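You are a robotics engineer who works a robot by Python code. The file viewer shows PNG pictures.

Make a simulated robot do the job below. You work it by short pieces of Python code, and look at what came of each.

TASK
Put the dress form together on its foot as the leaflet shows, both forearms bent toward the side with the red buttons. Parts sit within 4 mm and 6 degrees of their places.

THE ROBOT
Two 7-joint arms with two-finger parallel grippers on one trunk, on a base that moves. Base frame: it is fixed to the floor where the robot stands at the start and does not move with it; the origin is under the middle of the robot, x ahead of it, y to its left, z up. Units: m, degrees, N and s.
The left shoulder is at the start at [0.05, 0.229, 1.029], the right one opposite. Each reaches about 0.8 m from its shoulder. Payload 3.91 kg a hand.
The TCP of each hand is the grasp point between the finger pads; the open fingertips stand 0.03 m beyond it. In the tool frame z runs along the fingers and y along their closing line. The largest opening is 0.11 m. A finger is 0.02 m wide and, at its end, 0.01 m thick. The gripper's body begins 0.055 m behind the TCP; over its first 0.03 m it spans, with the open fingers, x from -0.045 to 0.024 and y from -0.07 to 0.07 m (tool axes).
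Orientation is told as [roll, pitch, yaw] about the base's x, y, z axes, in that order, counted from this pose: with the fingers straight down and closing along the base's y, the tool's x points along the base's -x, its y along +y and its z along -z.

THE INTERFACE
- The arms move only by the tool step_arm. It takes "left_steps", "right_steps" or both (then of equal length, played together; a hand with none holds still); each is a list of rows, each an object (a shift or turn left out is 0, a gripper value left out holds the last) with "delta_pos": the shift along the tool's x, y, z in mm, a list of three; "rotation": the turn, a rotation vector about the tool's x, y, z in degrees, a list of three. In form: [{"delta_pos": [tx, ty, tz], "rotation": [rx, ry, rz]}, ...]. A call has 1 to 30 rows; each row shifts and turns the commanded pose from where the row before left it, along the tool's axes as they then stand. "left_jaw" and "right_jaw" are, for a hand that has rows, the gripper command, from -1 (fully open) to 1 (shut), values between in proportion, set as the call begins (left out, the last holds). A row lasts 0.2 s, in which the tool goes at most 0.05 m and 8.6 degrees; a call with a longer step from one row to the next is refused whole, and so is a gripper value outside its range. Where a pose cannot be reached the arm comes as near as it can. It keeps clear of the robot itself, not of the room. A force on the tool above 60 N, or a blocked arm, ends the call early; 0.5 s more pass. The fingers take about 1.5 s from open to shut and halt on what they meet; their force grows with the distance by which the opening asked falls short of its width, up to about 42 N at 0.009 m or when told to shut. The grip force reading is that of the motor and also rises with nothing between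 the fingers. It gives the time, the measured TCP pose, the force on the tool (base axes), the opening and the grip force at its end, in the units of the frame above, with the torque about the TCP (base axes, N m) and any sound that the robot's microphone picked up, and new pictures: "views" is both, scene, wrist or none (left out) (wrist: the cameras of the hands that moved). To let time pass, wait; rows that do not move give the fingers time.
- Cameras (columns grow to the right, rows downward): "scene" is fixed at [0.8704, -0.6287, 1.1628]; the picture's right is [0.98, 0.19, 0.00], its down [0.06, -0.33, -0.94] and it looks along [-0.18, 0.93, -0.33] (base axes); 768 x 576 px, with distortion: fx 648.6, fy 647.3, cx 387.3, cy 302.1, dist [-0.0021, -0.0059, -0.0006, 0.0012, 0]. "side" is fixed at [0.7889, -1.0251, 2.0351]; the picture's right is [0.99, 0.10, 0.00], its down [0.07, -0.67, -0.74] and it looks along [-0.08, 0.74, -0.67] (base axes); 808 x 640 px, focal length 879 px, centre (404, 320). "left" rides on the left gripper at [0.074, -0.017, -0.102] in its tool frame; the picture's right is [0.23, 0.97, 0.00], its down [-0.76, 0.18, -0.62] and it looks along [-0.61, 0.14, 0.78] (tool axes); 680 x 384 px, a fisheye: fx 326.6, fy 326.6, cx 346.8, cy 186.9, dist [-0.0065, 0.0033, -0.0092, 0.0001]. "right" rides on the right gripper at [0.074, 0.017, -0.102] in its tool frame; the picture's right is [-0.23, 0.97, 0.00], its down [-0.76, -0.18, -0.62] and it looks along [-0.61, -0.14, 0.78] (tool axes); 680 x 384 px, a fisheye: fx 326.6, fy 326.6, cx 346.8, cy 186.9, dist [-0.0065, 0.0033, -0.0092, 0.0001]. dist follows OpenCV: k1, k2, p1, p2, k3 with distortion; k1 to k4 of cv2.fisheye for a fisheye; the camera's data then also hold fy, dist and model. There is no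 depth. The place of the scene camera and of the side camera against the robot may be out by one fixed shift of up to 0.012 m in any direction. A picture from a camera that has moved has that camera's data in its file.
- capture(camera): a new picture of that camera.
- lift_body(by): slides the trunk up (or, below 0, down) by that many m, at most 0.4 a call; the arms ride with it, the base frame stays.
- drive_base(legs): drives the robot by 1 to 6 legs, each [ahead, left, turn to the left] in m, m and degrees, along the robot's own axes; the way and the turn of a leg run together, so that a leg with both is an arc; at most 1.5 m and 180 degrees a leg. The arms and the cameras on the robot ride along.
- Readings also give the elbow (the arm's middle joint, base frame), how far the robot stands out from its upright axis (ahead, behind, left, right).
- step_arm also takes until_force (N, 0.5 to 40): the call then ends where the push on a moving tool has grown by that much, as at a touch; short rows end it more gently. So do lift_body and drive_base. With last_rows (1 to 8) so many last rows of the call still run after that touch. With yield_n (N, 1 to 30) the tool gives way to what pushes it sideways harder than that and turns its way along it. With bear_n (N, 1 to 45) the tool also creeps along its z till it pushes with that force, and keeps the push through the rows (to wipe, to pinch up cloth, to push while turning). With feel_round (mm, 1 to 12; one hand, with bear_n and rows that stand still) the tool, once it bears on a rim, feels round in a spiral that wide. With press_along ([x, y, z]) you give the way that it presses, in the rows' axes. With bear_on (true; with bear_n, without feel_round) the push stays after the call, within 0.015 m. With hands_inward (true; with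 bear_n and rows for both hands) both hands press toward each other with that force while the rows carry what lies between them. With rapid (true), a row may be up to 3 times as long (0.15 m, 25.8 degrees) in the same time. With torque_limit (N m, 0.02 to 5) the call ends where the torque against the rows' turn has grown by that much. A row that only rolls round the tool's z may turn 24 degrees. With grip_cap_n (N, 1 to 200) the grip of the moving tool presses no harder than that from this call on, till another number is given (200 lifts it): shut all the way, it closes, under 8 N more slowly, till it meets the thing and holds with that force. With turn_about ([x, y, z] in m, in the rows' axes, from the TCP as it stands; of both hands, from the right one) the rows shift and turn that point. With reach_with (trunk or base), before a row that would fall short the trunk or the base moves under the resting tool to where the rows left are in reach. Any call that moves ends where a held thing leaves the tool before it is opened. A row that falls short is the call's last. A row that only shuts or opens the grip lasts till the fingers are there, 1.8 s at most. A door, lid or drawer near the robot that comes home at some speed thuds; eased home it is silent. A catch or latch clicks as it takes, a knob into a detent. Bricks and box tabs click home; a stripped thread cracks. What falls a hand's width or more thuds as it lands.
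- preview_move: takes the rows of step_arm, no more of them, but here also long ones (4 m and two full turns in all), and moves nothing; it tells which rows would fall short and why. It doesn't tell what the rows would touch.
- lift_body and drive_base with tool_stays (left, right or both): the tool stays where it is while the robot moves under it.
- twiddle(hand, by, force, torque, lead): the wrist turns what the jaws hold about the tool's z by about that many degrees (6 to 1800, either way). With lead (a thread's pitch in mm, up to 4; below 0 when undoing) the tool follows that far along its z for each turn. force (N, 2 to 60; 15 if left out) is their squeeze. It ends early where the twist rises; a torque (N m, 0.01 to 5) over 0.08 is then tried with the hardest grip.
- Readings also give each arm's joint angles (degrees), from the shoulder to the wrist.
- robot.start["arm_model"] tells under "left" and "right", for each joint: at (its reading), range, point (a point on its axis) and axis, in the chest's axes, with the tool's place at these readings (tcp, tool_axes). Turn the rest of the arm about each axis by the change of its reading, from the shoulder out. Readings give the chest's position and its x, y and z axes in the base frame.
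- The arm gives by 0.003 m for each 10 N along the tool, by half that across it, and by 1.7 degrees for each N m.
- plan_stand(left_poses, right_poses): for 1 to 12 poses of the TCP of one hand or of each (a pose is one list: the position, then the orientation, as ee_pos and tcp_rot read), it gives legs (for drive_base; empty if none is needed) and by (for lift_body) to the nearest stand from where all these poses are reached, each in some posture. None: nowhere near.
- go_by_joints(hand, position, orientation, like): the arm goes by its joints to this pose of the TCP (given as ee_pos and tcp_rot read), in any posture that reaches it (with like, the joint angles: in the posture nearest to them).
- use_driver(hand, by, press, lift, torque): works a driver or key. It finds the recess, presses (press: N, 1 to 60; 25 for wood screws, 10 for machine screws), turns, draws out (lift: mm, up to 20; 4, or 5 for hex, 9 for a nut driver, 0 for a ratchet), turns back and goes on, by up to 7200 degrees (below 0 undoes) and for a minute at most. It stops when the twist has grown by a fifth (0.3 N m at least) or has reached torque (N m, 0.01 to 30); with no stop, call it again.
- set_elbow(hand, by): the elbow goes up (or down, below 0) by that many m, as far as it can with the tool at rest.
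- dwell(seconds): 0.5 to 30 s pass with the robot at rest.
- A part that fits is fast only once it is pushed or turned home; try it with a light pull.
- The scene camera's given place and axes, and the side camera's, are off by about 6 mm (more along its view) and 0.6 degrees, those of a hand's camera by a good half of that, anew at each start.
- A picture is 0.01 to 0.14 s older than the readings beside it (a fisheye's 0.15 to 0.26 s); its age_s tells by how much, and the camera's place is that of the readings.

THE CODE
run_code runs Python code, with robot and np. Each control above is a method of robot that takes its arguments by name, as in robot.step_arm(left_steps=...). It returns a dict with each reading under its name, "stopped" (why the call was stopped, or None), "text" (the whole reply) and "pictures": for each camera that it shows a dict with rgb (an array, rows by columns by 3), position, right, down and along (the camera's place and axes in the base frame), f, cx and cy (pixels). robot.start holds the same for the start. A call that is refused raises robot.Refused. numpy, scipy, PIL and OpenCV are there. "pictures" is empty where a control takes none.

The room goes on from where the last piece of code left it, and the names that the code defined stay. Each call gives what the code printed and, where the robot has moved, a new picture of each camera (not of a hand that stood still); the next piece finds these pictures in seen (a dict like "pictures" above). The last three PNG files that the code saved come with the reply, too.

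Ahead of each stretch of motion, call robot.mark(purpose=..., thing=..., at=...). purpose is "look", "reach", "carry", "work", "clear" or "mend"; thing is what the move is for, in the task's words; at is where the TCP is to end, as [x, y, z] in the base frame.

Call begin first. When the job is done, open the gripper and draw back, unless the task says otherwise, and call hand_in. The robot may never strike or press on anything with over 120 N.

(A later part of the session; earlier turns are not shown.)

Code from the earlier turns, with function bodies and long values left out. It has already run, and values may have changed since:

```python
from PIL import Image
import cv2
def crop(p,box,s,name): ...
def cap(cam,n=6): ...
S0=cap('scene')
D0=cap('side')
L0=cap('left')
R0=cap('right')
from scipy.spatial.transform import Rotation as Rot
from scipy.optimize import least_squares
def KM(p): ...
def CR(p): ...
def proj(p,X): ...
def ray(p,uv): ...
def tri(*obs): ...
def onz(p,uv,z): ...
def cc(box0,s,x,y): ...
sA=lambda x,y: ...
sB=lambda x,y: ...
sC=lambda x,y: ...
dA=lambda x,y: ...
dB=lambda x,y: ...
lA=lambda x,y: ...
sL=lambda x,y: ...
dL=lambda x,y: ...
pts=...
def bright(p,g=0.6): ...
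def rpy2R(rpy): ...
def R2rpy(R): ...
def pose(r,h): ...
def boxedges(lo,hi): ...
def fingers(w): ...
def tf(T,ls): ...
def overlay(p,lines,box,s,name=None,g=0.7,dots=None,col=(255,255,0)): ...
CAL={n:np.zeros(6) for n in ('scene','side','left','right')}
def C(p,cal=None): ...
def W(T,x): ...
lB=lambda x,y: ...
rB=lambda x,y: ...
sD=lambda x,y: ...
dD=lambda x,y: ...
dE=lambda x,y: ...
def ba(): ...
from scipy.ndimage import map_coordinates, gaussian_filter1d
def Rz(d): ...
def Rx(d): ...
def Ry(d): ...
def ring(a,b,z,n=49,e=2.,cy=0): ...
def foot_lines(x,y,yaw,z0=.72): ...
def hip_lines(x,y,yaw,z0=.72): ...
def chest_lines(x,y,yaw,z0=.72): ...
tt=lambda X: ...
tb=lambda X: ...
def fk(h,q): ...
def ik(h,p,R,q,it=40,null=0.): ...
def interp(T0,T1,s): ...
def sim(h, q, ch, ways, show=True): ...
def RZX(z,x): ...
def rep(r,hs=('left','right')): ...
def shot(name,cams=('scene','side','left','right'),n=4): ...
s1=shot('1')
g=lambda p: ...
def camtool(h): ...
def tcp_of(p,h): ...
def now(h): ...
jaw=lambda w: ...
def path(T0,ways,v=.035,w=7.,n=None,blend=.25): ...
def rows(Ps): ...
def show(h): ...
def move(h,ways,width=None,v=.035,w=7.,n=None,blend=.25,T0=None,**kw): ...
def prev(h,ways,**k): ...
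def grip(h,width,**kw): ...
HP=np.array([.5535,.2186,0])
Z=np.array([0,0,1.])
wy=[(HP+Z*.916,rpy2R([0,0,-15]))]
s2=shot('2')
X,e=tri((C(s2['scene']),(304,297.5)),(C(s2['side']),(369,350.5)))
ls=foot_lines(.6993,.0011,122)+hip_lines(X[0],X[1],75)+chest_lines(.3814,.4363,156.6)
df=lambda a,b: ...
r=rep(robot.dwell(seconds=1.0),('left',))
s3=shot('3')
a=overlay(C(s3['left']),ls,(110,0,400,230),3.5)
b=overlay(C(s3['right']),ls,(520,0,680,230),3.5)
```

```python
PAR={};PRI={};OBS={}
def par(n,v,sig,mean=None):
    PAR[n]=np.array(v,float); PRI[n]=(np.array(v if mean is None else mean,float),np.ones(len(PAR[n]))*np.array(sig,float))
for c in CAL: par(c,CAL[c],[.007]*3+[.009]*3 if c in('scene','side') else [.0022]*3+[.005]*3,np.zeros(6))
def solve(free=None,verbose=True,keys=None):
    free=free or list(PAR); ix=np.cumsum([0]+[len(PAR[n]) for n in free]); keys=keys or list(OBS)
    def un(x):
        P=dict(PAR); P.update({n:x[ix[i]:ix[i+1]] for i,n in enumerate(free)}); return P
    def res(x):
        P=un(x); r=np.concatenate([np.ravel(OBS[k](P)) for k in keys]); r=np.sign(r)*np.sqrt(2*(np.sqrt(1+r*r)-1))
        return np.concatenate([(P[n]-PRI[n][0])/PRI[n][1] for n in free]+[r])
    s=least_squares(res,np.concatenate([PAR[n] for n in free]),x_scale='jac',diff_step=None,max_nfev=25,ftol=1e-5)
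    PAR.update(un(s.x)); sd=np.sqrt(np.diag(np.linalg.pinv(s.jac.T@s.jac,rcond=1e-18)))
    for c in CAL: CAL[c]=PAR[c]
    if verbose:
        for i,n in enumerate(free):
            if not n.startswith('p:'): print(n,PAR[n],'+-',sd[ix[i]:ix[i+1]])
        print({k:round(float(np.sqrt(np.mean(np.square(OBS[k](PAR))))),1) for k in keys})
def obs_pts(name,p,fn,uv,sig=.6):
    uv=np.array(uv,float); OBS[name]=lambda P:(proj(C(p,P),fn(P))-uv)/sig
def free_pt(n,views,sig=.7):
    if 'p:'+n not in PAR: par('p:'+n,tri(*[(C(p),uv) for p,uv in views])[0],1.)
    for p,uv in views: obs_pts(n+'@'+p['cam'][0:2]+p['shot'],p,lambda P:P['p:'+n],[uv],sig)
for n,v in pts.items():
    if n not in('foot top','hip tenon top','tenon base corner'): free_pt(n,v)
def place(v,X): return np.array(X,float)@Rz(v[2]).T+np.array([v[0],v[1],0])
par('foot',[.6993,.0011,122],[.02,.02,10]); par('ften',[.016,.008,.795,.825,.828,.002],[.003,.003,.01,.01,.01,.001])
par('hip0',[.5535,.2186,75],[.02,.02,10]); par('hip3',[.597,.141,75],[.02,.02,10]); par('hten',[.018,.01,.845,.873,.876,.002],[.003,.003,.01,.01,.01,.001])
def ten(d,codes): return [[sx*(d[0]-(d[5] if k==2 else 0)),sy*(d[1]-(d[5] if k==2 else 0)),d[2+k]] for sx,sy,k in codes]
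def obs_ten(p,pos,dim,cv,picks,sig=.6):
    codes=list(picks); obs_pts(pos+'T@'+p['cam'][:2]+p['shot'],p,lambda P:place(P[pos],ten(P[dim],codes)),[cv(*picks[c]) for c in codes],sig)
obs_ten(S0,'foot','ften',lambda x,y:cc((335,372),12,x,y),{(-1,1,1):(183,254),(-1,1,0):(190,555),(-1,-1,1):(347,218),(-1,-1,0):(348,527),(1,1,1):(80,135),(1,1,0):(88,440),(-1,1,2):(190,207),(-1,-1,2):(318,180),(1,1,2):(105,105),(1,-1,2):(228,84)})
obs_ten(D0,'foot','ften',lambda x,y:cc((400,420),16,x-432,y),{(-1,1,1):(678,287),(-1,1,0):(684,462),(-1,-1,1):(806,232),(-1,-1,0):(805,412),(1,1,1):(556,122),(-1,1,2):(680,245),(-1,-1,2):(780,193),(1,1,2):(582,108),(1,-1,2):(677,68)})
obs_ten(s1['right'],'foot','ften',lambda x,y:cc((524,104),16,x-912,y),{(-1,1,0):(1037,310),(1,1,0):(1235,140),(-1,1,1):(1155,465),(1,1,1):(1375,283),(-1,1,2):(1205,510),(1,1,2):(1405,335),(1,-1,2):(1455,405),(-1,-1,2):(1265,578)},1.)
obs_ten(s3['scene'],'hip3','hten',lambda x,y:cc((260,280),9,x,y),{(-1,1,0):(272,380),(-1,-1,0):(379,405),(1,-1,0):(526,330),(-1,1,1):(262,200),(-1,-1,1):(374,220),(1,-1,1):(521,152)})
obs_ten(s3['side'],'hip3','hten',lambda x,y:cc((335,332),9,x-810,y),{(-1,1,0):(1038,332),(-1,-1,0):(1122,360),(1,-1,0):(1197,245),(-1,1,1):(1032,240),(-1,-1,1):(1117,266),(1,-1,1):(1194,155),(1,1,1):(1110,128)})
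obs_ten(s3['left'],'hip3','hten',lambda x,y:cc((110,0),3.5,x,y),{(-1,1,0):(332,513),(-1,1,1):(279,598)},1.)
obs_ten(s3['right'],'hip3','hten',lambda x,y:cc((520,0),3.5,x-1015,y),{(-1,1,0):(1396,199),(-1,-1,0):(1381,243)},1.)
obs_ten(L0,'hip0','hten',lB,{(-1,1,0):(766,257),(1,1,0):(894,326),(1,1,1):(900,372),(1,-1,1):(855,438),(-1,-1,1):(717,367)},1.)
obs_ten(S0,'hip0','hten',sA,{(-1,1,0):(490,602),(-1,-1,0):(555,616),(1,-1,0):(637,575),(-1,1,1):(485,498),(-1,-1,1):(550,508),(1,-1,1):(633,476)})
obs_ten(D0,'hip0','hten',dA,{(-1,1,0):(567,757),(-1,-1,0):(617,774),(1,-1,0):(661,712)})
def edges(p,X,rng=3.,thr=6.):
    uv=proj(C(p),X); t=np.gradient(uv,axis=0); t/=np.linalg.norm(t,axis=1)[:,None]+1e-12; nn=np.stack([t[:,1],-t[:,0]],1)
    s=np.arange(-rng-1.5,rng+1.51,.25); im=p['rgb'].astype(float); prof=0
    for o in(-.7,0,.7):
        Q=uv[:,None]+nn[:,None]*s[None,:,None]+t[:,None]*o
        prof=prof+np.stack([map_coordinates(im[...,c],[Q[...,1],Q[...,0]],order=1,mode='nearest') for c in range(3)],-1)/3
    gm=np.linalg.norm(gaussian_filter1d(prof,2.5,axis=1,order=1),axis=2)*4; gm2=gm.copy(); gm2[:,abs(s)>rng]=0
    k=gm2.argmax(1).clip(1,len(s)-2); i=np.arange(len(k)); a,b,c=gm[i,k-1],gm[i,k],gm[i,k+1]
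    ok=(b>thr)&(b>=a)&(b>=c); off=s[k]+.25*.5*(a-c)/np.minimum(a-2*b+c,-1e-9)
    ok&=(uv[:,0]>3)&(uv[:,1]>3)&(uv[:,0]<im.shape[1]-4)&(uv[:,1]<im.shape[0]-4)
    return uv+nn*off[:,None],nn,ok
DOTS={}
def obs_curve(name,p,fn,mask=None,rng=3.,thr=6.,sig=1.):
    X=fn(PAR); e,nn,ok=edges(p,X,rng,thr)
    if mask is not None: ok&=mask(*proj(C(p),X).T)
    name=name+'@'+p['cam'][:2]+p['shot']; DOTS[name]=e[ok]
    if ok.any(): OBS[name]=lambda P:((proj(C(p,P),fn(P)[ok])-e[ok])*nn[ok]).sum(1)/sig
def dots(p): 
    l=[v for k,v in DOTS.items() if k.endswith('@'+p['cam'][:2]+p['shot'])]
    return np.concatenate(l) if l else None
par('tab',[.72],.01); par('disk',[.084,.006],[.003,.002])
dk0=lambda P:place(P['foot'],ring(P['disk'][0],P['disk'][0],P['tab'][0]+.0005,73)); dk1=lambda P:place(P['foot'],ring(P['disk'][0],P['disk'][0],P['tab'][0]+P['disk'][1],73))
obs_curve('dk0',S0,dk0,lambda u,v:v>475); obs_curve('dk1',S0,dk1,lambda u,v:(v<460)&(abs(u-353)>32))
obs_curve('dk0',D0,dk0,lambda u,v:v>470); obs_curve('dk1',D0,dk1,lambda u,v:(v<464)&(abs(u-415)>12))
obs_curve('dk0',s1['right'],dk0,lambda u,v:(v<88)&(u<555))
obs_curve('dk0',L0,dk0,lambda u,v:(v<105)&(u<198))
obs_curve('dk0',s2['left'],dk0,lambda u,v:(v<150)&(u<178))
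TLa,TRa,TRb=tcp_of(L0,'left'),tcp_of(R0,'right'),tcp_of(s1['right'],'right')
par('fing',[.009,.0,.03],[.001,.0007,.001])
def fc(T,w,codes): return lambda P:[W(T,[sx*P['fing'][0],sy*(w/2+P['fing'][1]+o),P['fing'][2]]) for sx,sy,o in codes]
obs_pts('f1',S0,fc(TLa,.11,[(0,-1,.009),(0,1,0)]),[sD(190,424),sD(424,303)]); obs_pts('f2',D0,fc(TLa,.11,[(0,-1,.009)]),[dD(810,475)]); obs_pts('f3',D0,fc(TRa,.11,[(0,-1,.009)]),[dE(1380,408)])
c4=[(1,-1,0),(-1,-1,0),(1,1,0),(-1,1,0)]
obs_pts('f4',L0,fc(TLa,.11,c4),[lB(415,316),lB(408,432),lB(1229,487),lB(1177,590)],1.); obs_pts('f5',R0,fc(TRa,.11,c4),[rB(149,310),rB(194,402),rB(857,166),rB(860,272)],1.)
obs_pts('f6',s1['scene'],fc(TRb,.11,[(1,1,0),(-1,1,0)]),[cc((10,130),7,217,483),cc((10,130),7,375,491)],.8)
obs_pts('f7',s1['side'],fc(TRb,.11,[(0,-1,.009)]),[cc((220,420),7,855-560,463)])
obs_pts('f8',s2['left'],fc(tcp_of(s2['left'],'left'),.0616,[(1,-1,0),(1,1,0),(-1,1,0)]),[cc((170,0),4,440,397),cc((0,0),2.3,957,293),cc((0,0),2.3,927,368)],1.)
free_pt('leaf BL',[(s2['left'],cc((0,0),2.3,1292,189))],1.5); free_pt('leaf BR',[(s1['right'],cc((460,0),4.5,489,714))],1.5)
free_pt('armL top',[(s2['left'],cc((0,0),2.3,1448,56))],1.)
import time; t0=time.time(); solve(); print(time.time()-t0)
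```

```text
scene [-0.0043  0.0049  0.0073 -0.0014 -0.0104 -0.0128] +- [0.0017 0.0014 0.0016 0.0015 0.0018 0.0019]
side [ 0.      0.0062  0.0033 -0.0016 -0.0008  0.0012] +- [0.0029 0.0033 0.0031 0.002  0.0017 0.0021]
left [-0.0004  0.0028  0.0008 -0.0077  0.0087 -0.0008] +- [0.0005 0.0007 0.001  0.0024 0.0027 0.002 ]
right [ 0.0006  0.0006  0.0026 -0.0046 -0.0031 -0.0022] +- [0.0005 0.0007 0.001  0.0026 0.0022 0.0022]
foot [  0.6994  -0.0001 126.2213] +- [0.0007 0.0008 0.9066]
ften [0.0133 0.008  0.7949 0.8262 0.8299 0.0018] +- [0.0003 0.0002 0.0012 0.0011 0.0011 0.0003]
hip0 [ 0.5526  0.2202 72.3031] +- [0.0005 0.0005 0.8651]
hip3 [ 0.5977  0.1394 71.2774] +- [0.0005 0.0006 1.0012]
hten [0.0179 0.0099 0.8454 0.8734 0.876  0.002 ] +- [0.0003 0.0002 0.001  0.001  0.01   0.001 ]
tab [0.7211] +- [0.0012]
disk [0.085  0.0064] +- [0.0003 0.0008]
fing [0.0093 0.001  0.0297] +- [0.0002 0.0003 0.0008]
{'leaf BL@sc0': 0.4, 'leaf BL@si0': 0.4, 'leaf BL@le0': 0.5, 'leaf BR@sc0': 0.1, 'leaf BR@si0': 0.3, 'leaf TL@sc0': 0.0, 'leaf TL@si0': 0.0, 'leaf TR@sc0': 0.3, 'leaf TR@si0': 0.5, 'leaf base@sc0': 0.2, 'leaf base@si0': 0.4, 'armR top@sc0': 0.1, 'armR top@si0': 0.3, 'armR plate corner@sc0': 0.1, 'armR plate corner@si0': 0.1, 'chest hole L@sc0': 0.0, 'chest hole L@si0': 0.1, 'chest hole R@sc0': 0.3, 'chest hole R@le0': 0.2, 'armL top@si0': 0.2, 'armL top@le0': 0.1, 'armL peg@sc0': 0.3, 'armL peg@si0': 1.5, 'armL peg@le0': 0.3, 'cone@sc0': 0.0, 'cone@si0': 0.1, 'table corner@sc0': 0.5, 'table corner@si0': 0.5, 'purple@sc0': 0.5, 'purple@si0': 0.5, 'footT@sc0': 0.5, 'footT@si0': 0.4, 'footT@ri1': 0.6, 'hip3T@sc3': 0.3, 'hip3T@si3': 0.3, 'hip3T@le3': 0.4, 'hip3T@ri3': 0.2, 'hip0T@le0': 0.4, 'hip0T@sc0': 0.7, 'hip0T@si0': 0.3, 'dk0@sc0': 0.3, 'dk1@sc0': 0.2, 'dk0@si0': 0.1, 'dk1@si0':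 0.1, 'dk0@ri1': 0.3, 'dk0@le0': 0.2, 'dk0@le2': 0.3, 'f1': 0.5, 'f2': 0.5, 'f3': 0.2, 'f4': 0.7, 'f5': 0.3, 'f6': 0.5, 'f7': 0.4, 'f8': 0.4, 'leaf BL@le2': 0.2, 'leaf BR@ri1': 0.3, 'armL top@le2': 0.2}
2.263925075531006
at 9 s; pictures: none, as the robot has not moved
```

```python
HP=np.array([.5977,.1394,0]); Rh=rpy2R([0,0,-18.5])
robot.mark(purpose='reach',thing='hips of the dress form',at=list(HP+Z*.88))
r=move('left',[(HP+Z*.922,Rh),(HP+Z*.88,Rh)],v=.02,blend=.2)
s4=shot('4')
def model_ten(pos,dim):
    d=PAR[dim]; return [place(pos,l) for l in boxedges([-d[0],-d[1],d[2]],[d[0],d[1],d[3]])]
overlay(C(s4['left']),model_ten(PAR['hip3'],'hten')+model_ten(PAR['foot'],'ften')+[dk0(PAR)],(60,0,560,260),3,'a.png');
```

```text
t 11.2 stopped None base [0.145, -0.0665, 0.1] chest [0.1494, -0.0685, 1.1704]
left [0.5982, 0.1375, 0.8802] [0.0, -0.1, -18.4] F [0.1, 0.2, -0.2] T [0.0, 0.01, 0.03] w 0.0616 g 0.0 q [67.2, 46.5, -78.2, 102.8, 73.8, -88.4, 36.5] elb [0.4119, 0.3716, 1.0848]
["left joints allow a turn about the tool's z of: [210.0, -140.0]"]
 true left [0.5984 0.1378 0.8809] [ -0.11  -0.1  -18.46]
left cam in tool [ 0.0739 -0.0167 -0.1027] [0.5226 0.145  0.9828] [-32.3799 -25.8118  73.7045]
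right cam in tool [ 0.0765  0.0176 -0.0997] [ 0.4463 -0.2385  1.1943] [-27.458  -34.7273  98.6619]
at 11 s; pictures: scene, left, side, a.png
```

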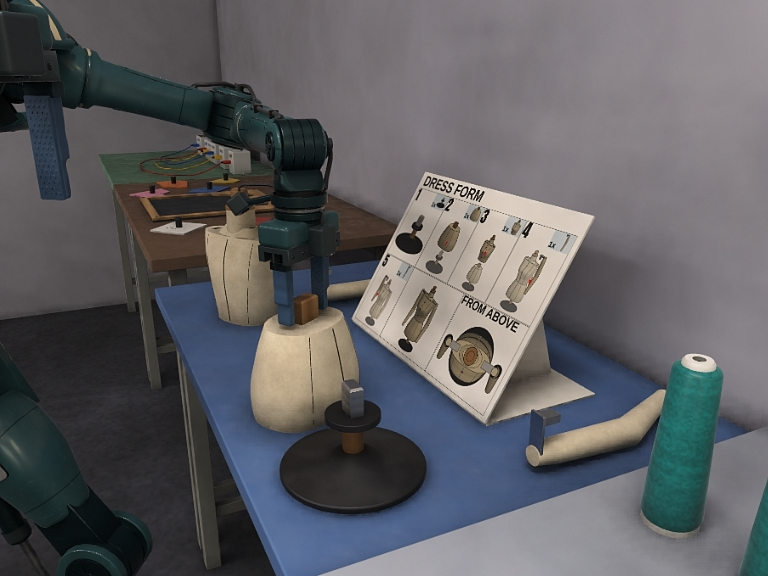

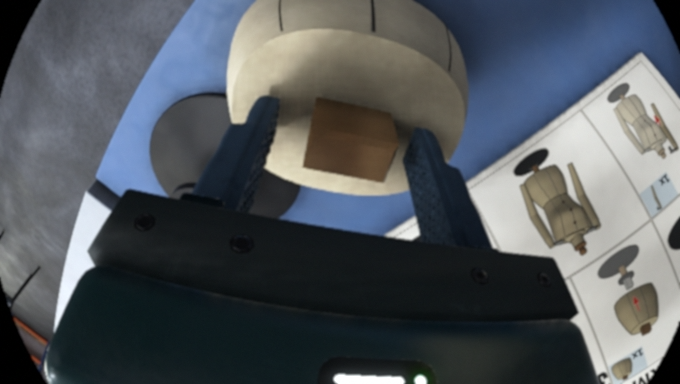

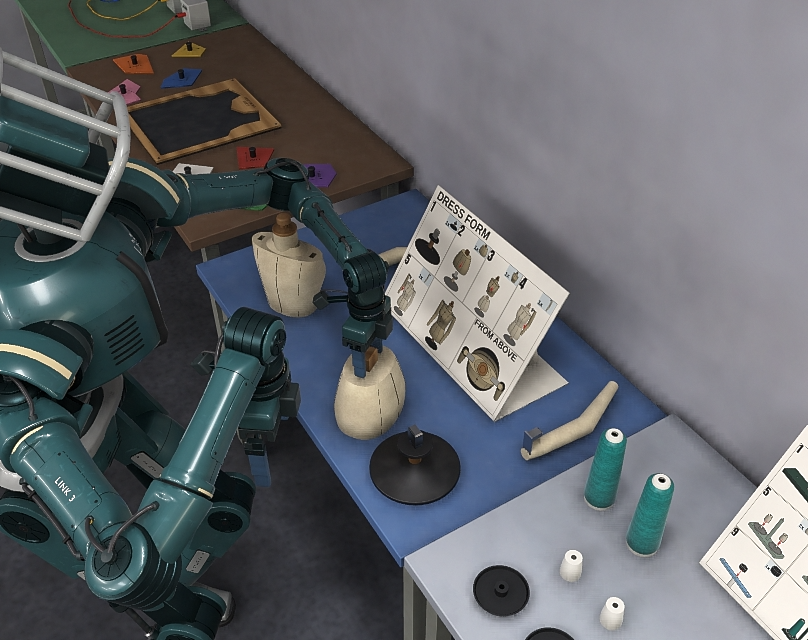

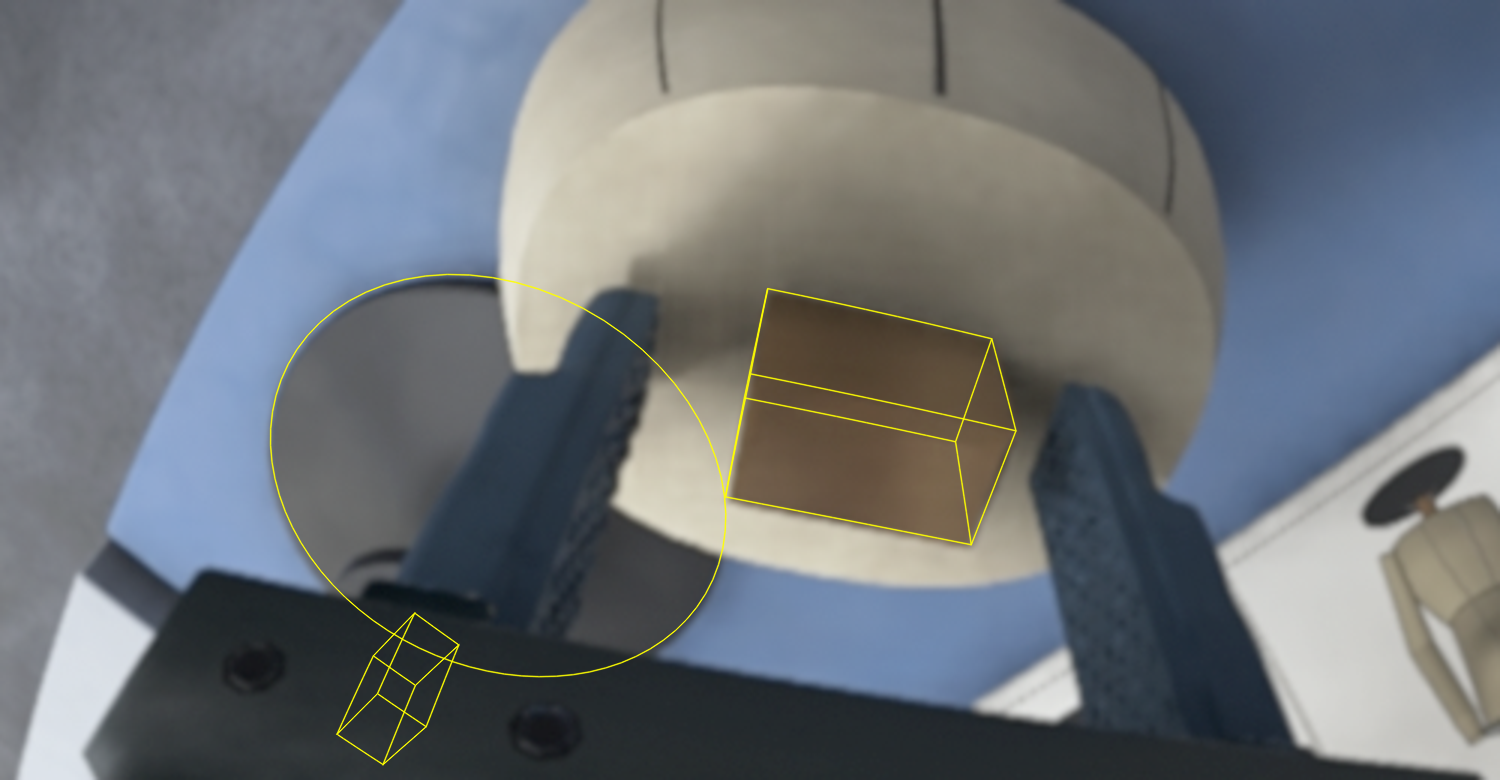

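```python
r=grip('left',0); Tg=show('left')
s5=shot('5',('left',),2)
FP=np.array([*PAR['foot'][:2],0]); Rf=rpy2R([0,0,36.4])
if 0.03<r['left_width']<0.039:
    robot.mark(purpose='carry',thing='hips onto the foot',at=list(FP+Z*.955))
    r=move('left',[(HP+Z*1.03,rpy2R([0,0,-12])),(FP+Z*1.003,Rf)],v=.03,blend=.22)
s6=shot('6')
Tn=now('left')
def moved(lines,Ta,Tb): return [((l-Ta[0])@Ta[1])@Tb[1].T+Tb[0] for l in lines]
hl=model_ten([Tg[0][0],Tg[0][1],R2rpy(Tg[1])[2]+90],'hten')
ml=moved(hl,Tg,Tn)+model_ten(PAR['foot'],'ften')+[dk0(PAR)]
overlay(C(s6['left']),ml,(160,0,560,260),3,'a.png'); overlay(C(s6['scene']),ml,(250,170,460,525),3.5,'b.png');
```

```text
t 11.9 stopped None base [0.145, -0.0665, 0.1] chest [0.1494, -0.0684, 1.1704]
left [0.5983, 0.1377, 0.8801] [0.1, -0.2, -18.4] F [-0.1, 0.1, 0.0] T [0.05, 0.02, -0.01] w 0.0355 g 42.5 q [67.2, 46.5, -78.2, 102.8, 73.7, -88.4, 36.5] elb [0.4119, 0.3716, 1.0848]
['left_mean force: [0.09, -0.01, 0.6]', 'right_mean force: [-0.14, -0.11, 0.04]', "left joints allow a turn about the tool's z of: [210.0, -140.0]"]
 true left [0.5985 0.138  0.8809] [ -0.07  -0.1  -18.43]
left cam in tool [ 0.0737 -0.0167 -0.103 ] [0.5227 0.1451 0.9828] [-32.2705 -25.7629  73.6811]
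t 15.2 stopped None base [0.145, -0.0665, 0.1] chest [0.1496, -0.0684, 1.1707]
left [0.6991, 0.001, 1.0018] [-0.2, -0.2, 36.2] F [-0.5, -0.6, -2.9] T [-0.02, 0.01, 0.0] w 0.0355 g 42.4 q [85.3, 15.5, -77.4, 69.2, 81.6, -98.6, 88.9] elb [0.5021, 0.2245, 1.1502]
["left joints allow a turn about the tool's z of: [260.0, -80.0]"]
 true left [0.6992 0.0005 1.0021] [-0.34 -0.07 36.27]
left cam in tool [ 0.0739 -0.0177 -0.1025] [ 0.6494 -0.0569  1.1041] [-32.2863 -25.6893  73.6028]
right cam in tool [ 0.0764  0.0177 -0.0997] [ 0.4466 -0.2383  1.1943] [-27.4481 -34.7216  98.6445]
at 15 s; pictures: scene, left, side, a.png, b.png
```

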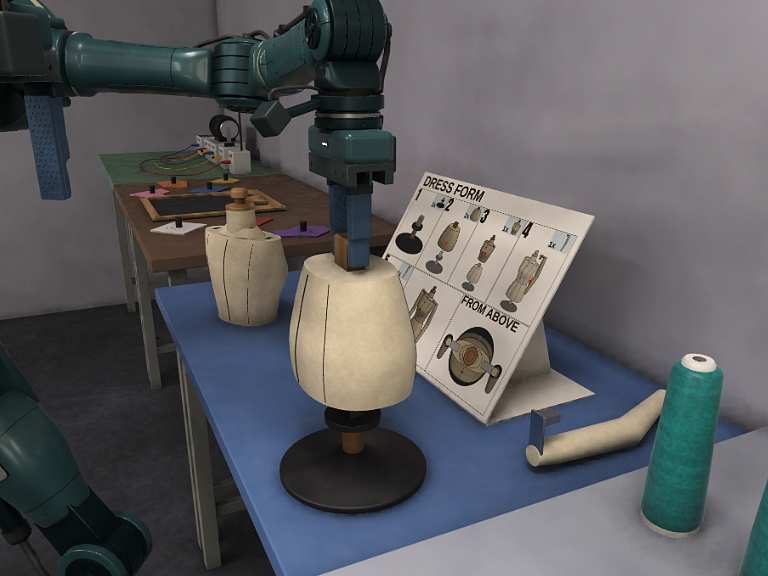

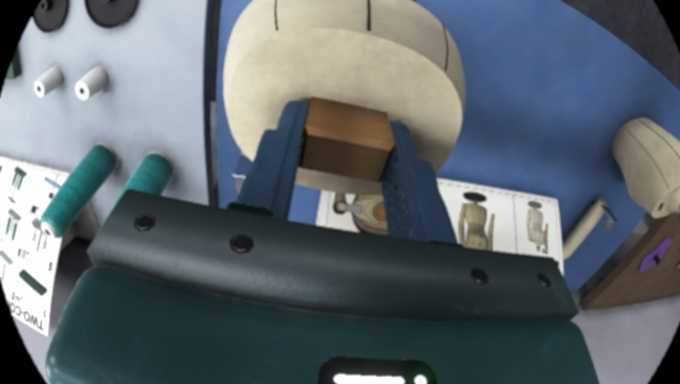

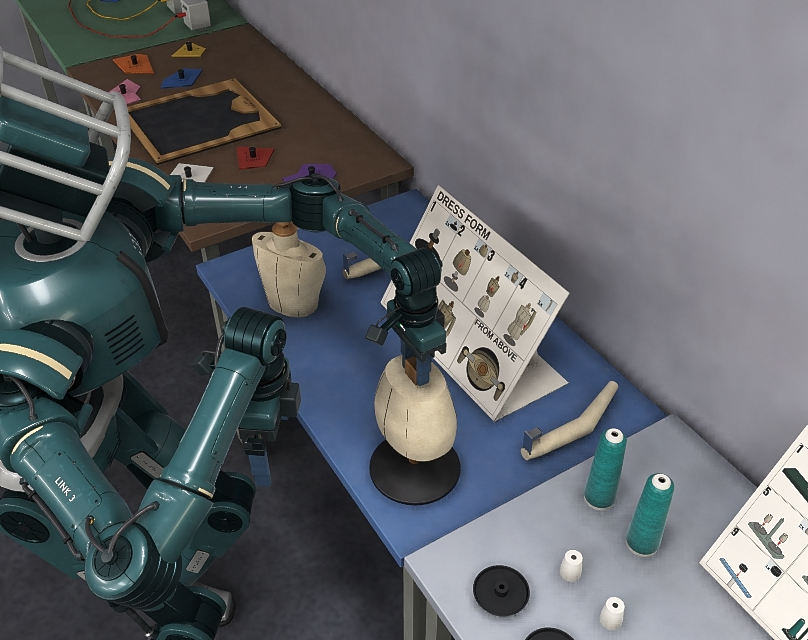

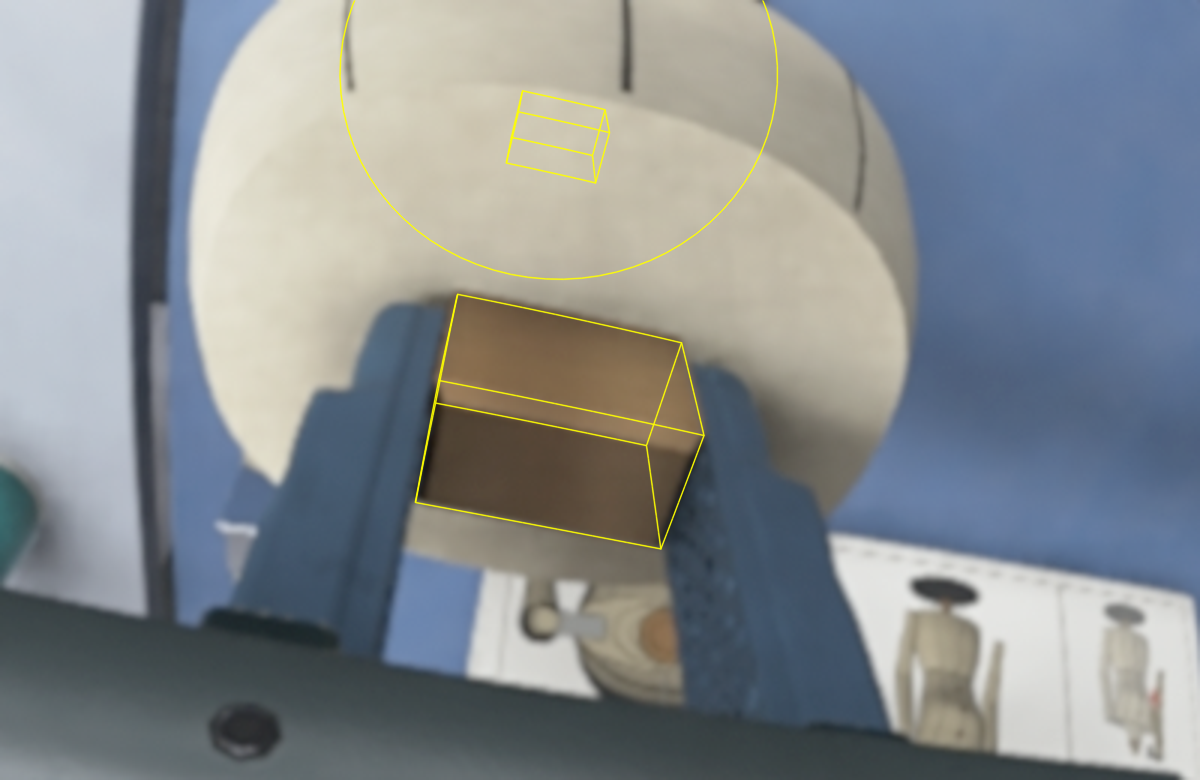

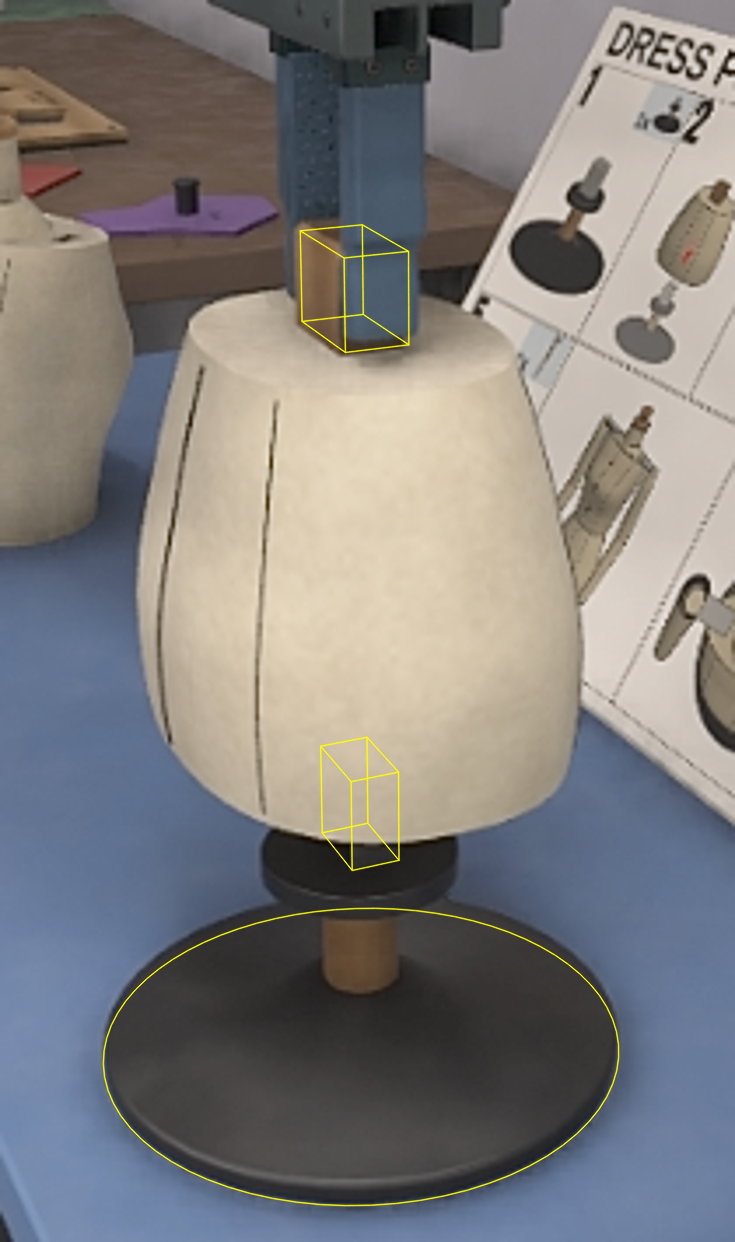

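```python
def hull_pts(p,X,step=3.):
    uv=proj(C(p),X); h=cv2.convexHull(uv.astype(np.float32),returnPoints=False).ravel(); h=np.r_[h,h[0]]
    d=np.r_[0,np.cumsum(np.linalg.norm(np.diff(uv[h],axis=0),axis=1))]; s=np.arange(0,d[-1],step)
    return np.stack([np.interp(s,d,X[h,k]) for k in range(3)],1)
def obs_hull(name,p,fn,mask=None,rng=3.,thr=6.,sig=1.,step=4.):
    X=hull_pts(p,fn(PAR),step); e,nn,ok=edges(p,X,rng,thr); uv=proj(C(p),X)
    nn=nn*np.sign(((uv-uv.mean(0))*nn).sum(1))[:,None]
    if mask is not None: ok&=mask(*uv.T)
    name=name+'@'+p['cam'][:2]+p['shot']; DOTS[name]=e[ok]; e,nn=e[ok],nn[ok]
    if ok.any(): OBS[name]=lambda P:((proj(C(p,P),fn(P))@nn.T).max(0)-(e*nn).sum(1))/sig
    return name
HZ=np.array([0,.02,.04,.06,.08,.1,.125])
par('ha',[.084,.088,.088,.084,.078,.07,.06],.01); par('hb',[.06,.064,.065,.062,.058,.052,.044],.01); par('hc',np.zeros(7),.01); par('he',[2.2],.3)
def hipcloud(P): return np.concatenate([ring(P['ha'][i],P['hb'][i],HZ[i],73,P['he'][0],P['hc'][i]) for i in range(7)])
def pose6(v,X): return np.array(X)@(Rot.from_euler('xy',v[4:6],degrees=True).as_matrix()@Rz(v[3])).T+v[:3]
par('hip6',[.699,-.0005,.842,126.3,-.34,-.07],[.005,.005,.001,.5,.2,.2])
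for rng in (5,2.5):
    ks=[obs_hull('hip',S0,lambda P:place(P['hip0'],hipcloud(P)+Z*P['tab'][0]),lambda u,v:((v>328)|(u>330))&~((u>338)&(v>375)),rng),
    obs_hull('hip',D0,lambda P:place(P['hip0'],hipcloud(P)+Z*P['tab'][0]),None,rng),
    obs_hull('hip',L0,lambda P:place(P['hip0'],hipcloud(P)+Z*P['tab'][0]),None,rng),
    obs_hull('hip',s3['side'],lambda P:place(P['hip3'],hipcloud(P)+Z*P['tab'][0]),None,rng),
    obs_hull('hip',s3['right'],lambda P:place(P['hip3'],hipcloud(P)+Z*P['tab'][0]),lambda u,v:u<640,rng),
    obs_hull('hip',s3['left'],lambda P:place(P['hip3'],hipcloud(P)+Z*P['tab'][0]),lambda u,v:v<180,rng),
    obs_hull('hip',s6['scene'],lambda P:pose6(P['hip6'],hipcloud(P)),lambda u,v:(v>262),rng),
    obs_hull('hip',s6['side'],lambda P:pose6(P['hip6'],hipcloud(P)),lambda u,v:(v>370),rng)]
    solve(['ha','hb','hc','he','hip6'],rng<3,ks)
overlay(C(s6['scene']),[],(270,240,440,420),5,'a.png',dots=dots(s6['scene'])); overlay(C(s6['right']),[hull_pts(s6['right'],pose6(PAR['hip6'],hipcloud(PAR)))],(460,40,680,260),4,'b.png');
```

```text
ha [0.0823 0.0844 0.0841 0.0802 0.0743 0.0678 0.0568] +- [0.0003 0.0004 0.0002 0.0004 0.0003 0.0002 0.0002]
hb [0.0588 0.0617 0.0617 0.0578 0.0549 0.0506 0.0437] +- [0.0002 0.0003 0.0004 0.0015 0.0004 0.0004 0.0003]
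hc [ 0.0002 -0.0003 -0.0004 -0.0005 -0.0003 -0.0005  0.0001] +- [0.0002 0.0002 0.0003 0.0006 0.0003 0.0003 0.0002]
he [2.3349] +- [0.023]
hip6 [  0.6986  -0.0021   0.8418 126.441   -0.1907  -0.1911] +- [0.0003 0.0007 0.0005 0.3544 0.1867 0.1682]
{'hip@sc0': 0.7, 'hip@si0': 0.4, 'hip@le0': 0.5, 'hip@si3': 0.8, 'hip@ri3': 0.6, 'hip@le3': 0.5, 'hip@sc6': 0.7, 'hip@si6': 0.5}
at 15 s; pictures: a.png, b.png
```

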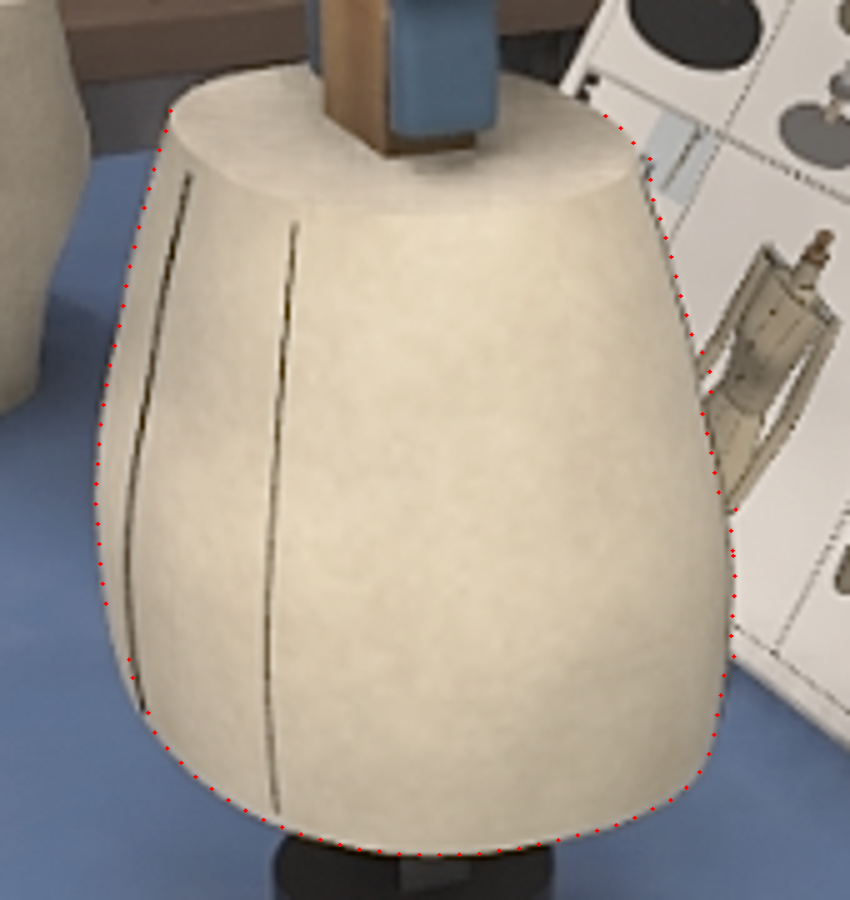

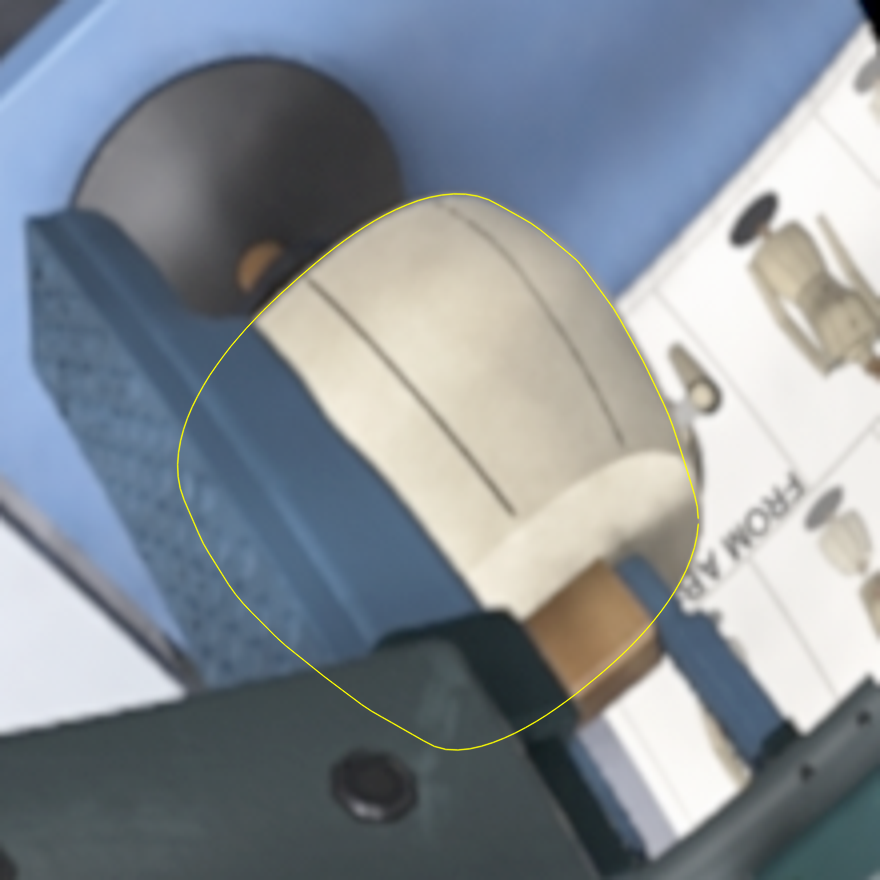

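```python
for k in ks: OBS.pop(k,None)
T=now('left'); p=T[0]+np.array([.0006,.0008,0]); R=rpy2R([-.2,-.05,36.5])
r=move('left',[([p[0],p[1],.994],R),([p[0],p[1],.951],R)],v=.004,until_force=7)
```

```text
t 18.8 stopped stopped in row 15 (left hand): the force on the tool changed by as much as was asked; the commanded pose now lies on the row's line, as far along as the tool got base [0.145, -0.0665, 0.1] chest [0.1495, -0.0685, 1.1706]
left [0.6996, 0.0015, 0.9556] [0.0, 0.0, 36.6] F [-0.1, 0.9, -2.1] T [-0.02, -0.11, -0.01] w 0.0355 g 42.1 q [80.8, 15.4, -78.7, 68.6, 78.6, -94.8, 88.4] elb [0.5013, 0.2232, 1.1276]
["left joints allow a turn about the tool's z of: [260.0, -80.0]", "stopped in row 15 (left hand): the force on the tool changed by as much as was asked; the commanded pose now lies on the row's line, as far along as the tool got"]
 true left [0.6997 0.0007 0.9555] [ 0.1  -0.01 36.49]
at 19 s; pictures: scene, left, side
```

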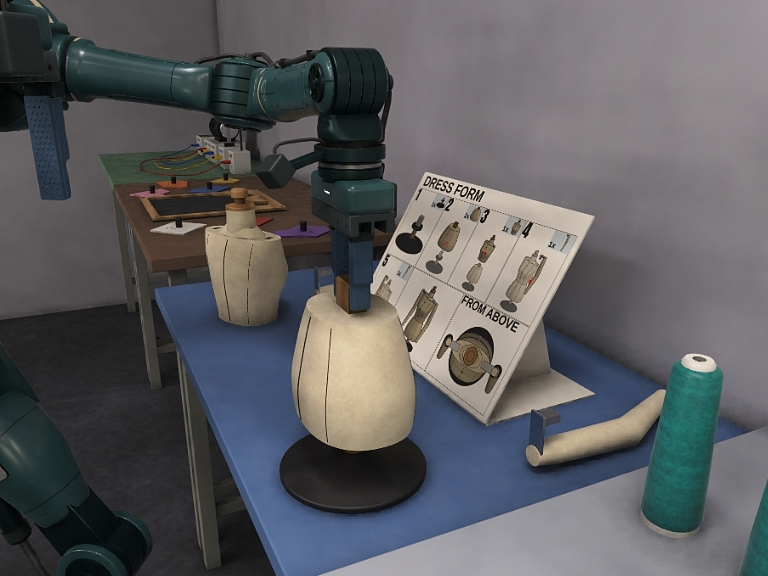

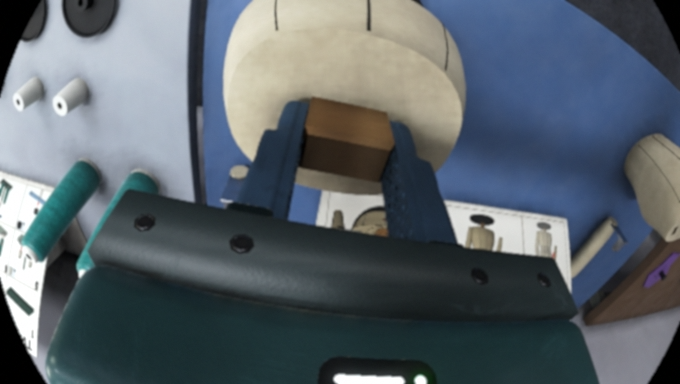

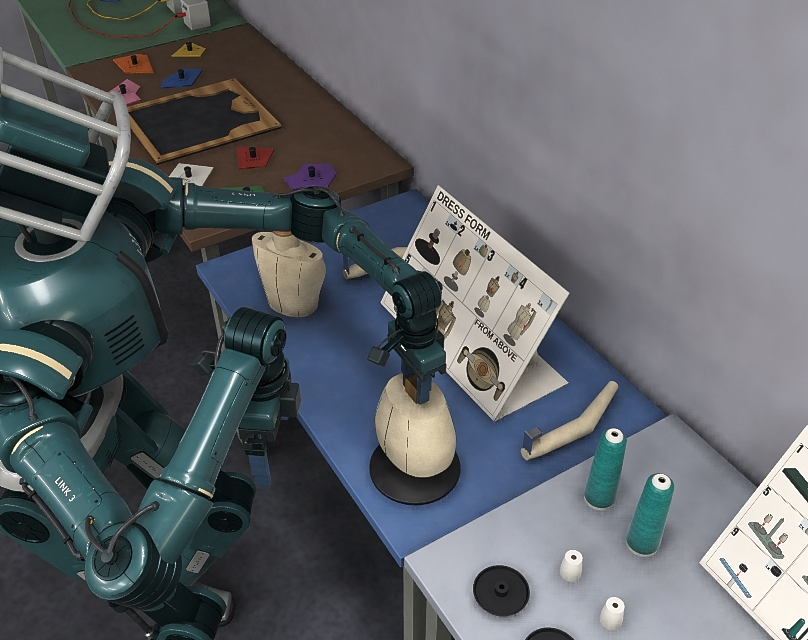

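```python
robot.mark(purpose='work',thing='press the hips home on the foot',at=[.6997,.0007,.955])
r=rep(robot.step_arm(left_steps=[dict(delta_pos=[0,0,1.5])]*4,until_force=18),('left',)); Tseat=show('left')
s7=shot('7')
a=overlay(s6['scene'],[],(200,180,295,255),14,'a.png'); b=overlay(s3['side'],[],(245,205,330,275),14,'b.png');overlay(s4['side'],[],(245,205,335,325),10,'c.png');
```

```text
t 19.8 stopped None base [0.145, -0.0665, 0.1] chest [0.149, -0.0699, 1.1688]
left [0.6992, 0.0015, 0.9556] [-0.1, -0.1, 36.7] F [2.2, -0.6, 8.4] T [0.06, -0.05, -0.02] w 0.0355 g 42.5 q [80.7, 15.6, -78.7, 68.8, 78.4, -94.7, 88.5] elb [0.5031, 0.2215, 1.1238]
["left joints allow a turn about the tool's z of: [260.0, -80.0]"]
 true left [0.7    0.0018 0.9563] [-0.1  -0.21 36.62]
left cam in tool [ 0.0734 -0.0176 -0.1026] [ 0.6506 -0.0564  1.0581] [-32.5435 -25.848   73.7301]
right cam in tool [ 0.0765  0.0176 -0.0996] [ 0.4459 -0.2387  1.1943] [-27.4999 -34.7391  98.6582]
at 20 s; pictures: scene, side, a.png, b.png, c.png
```

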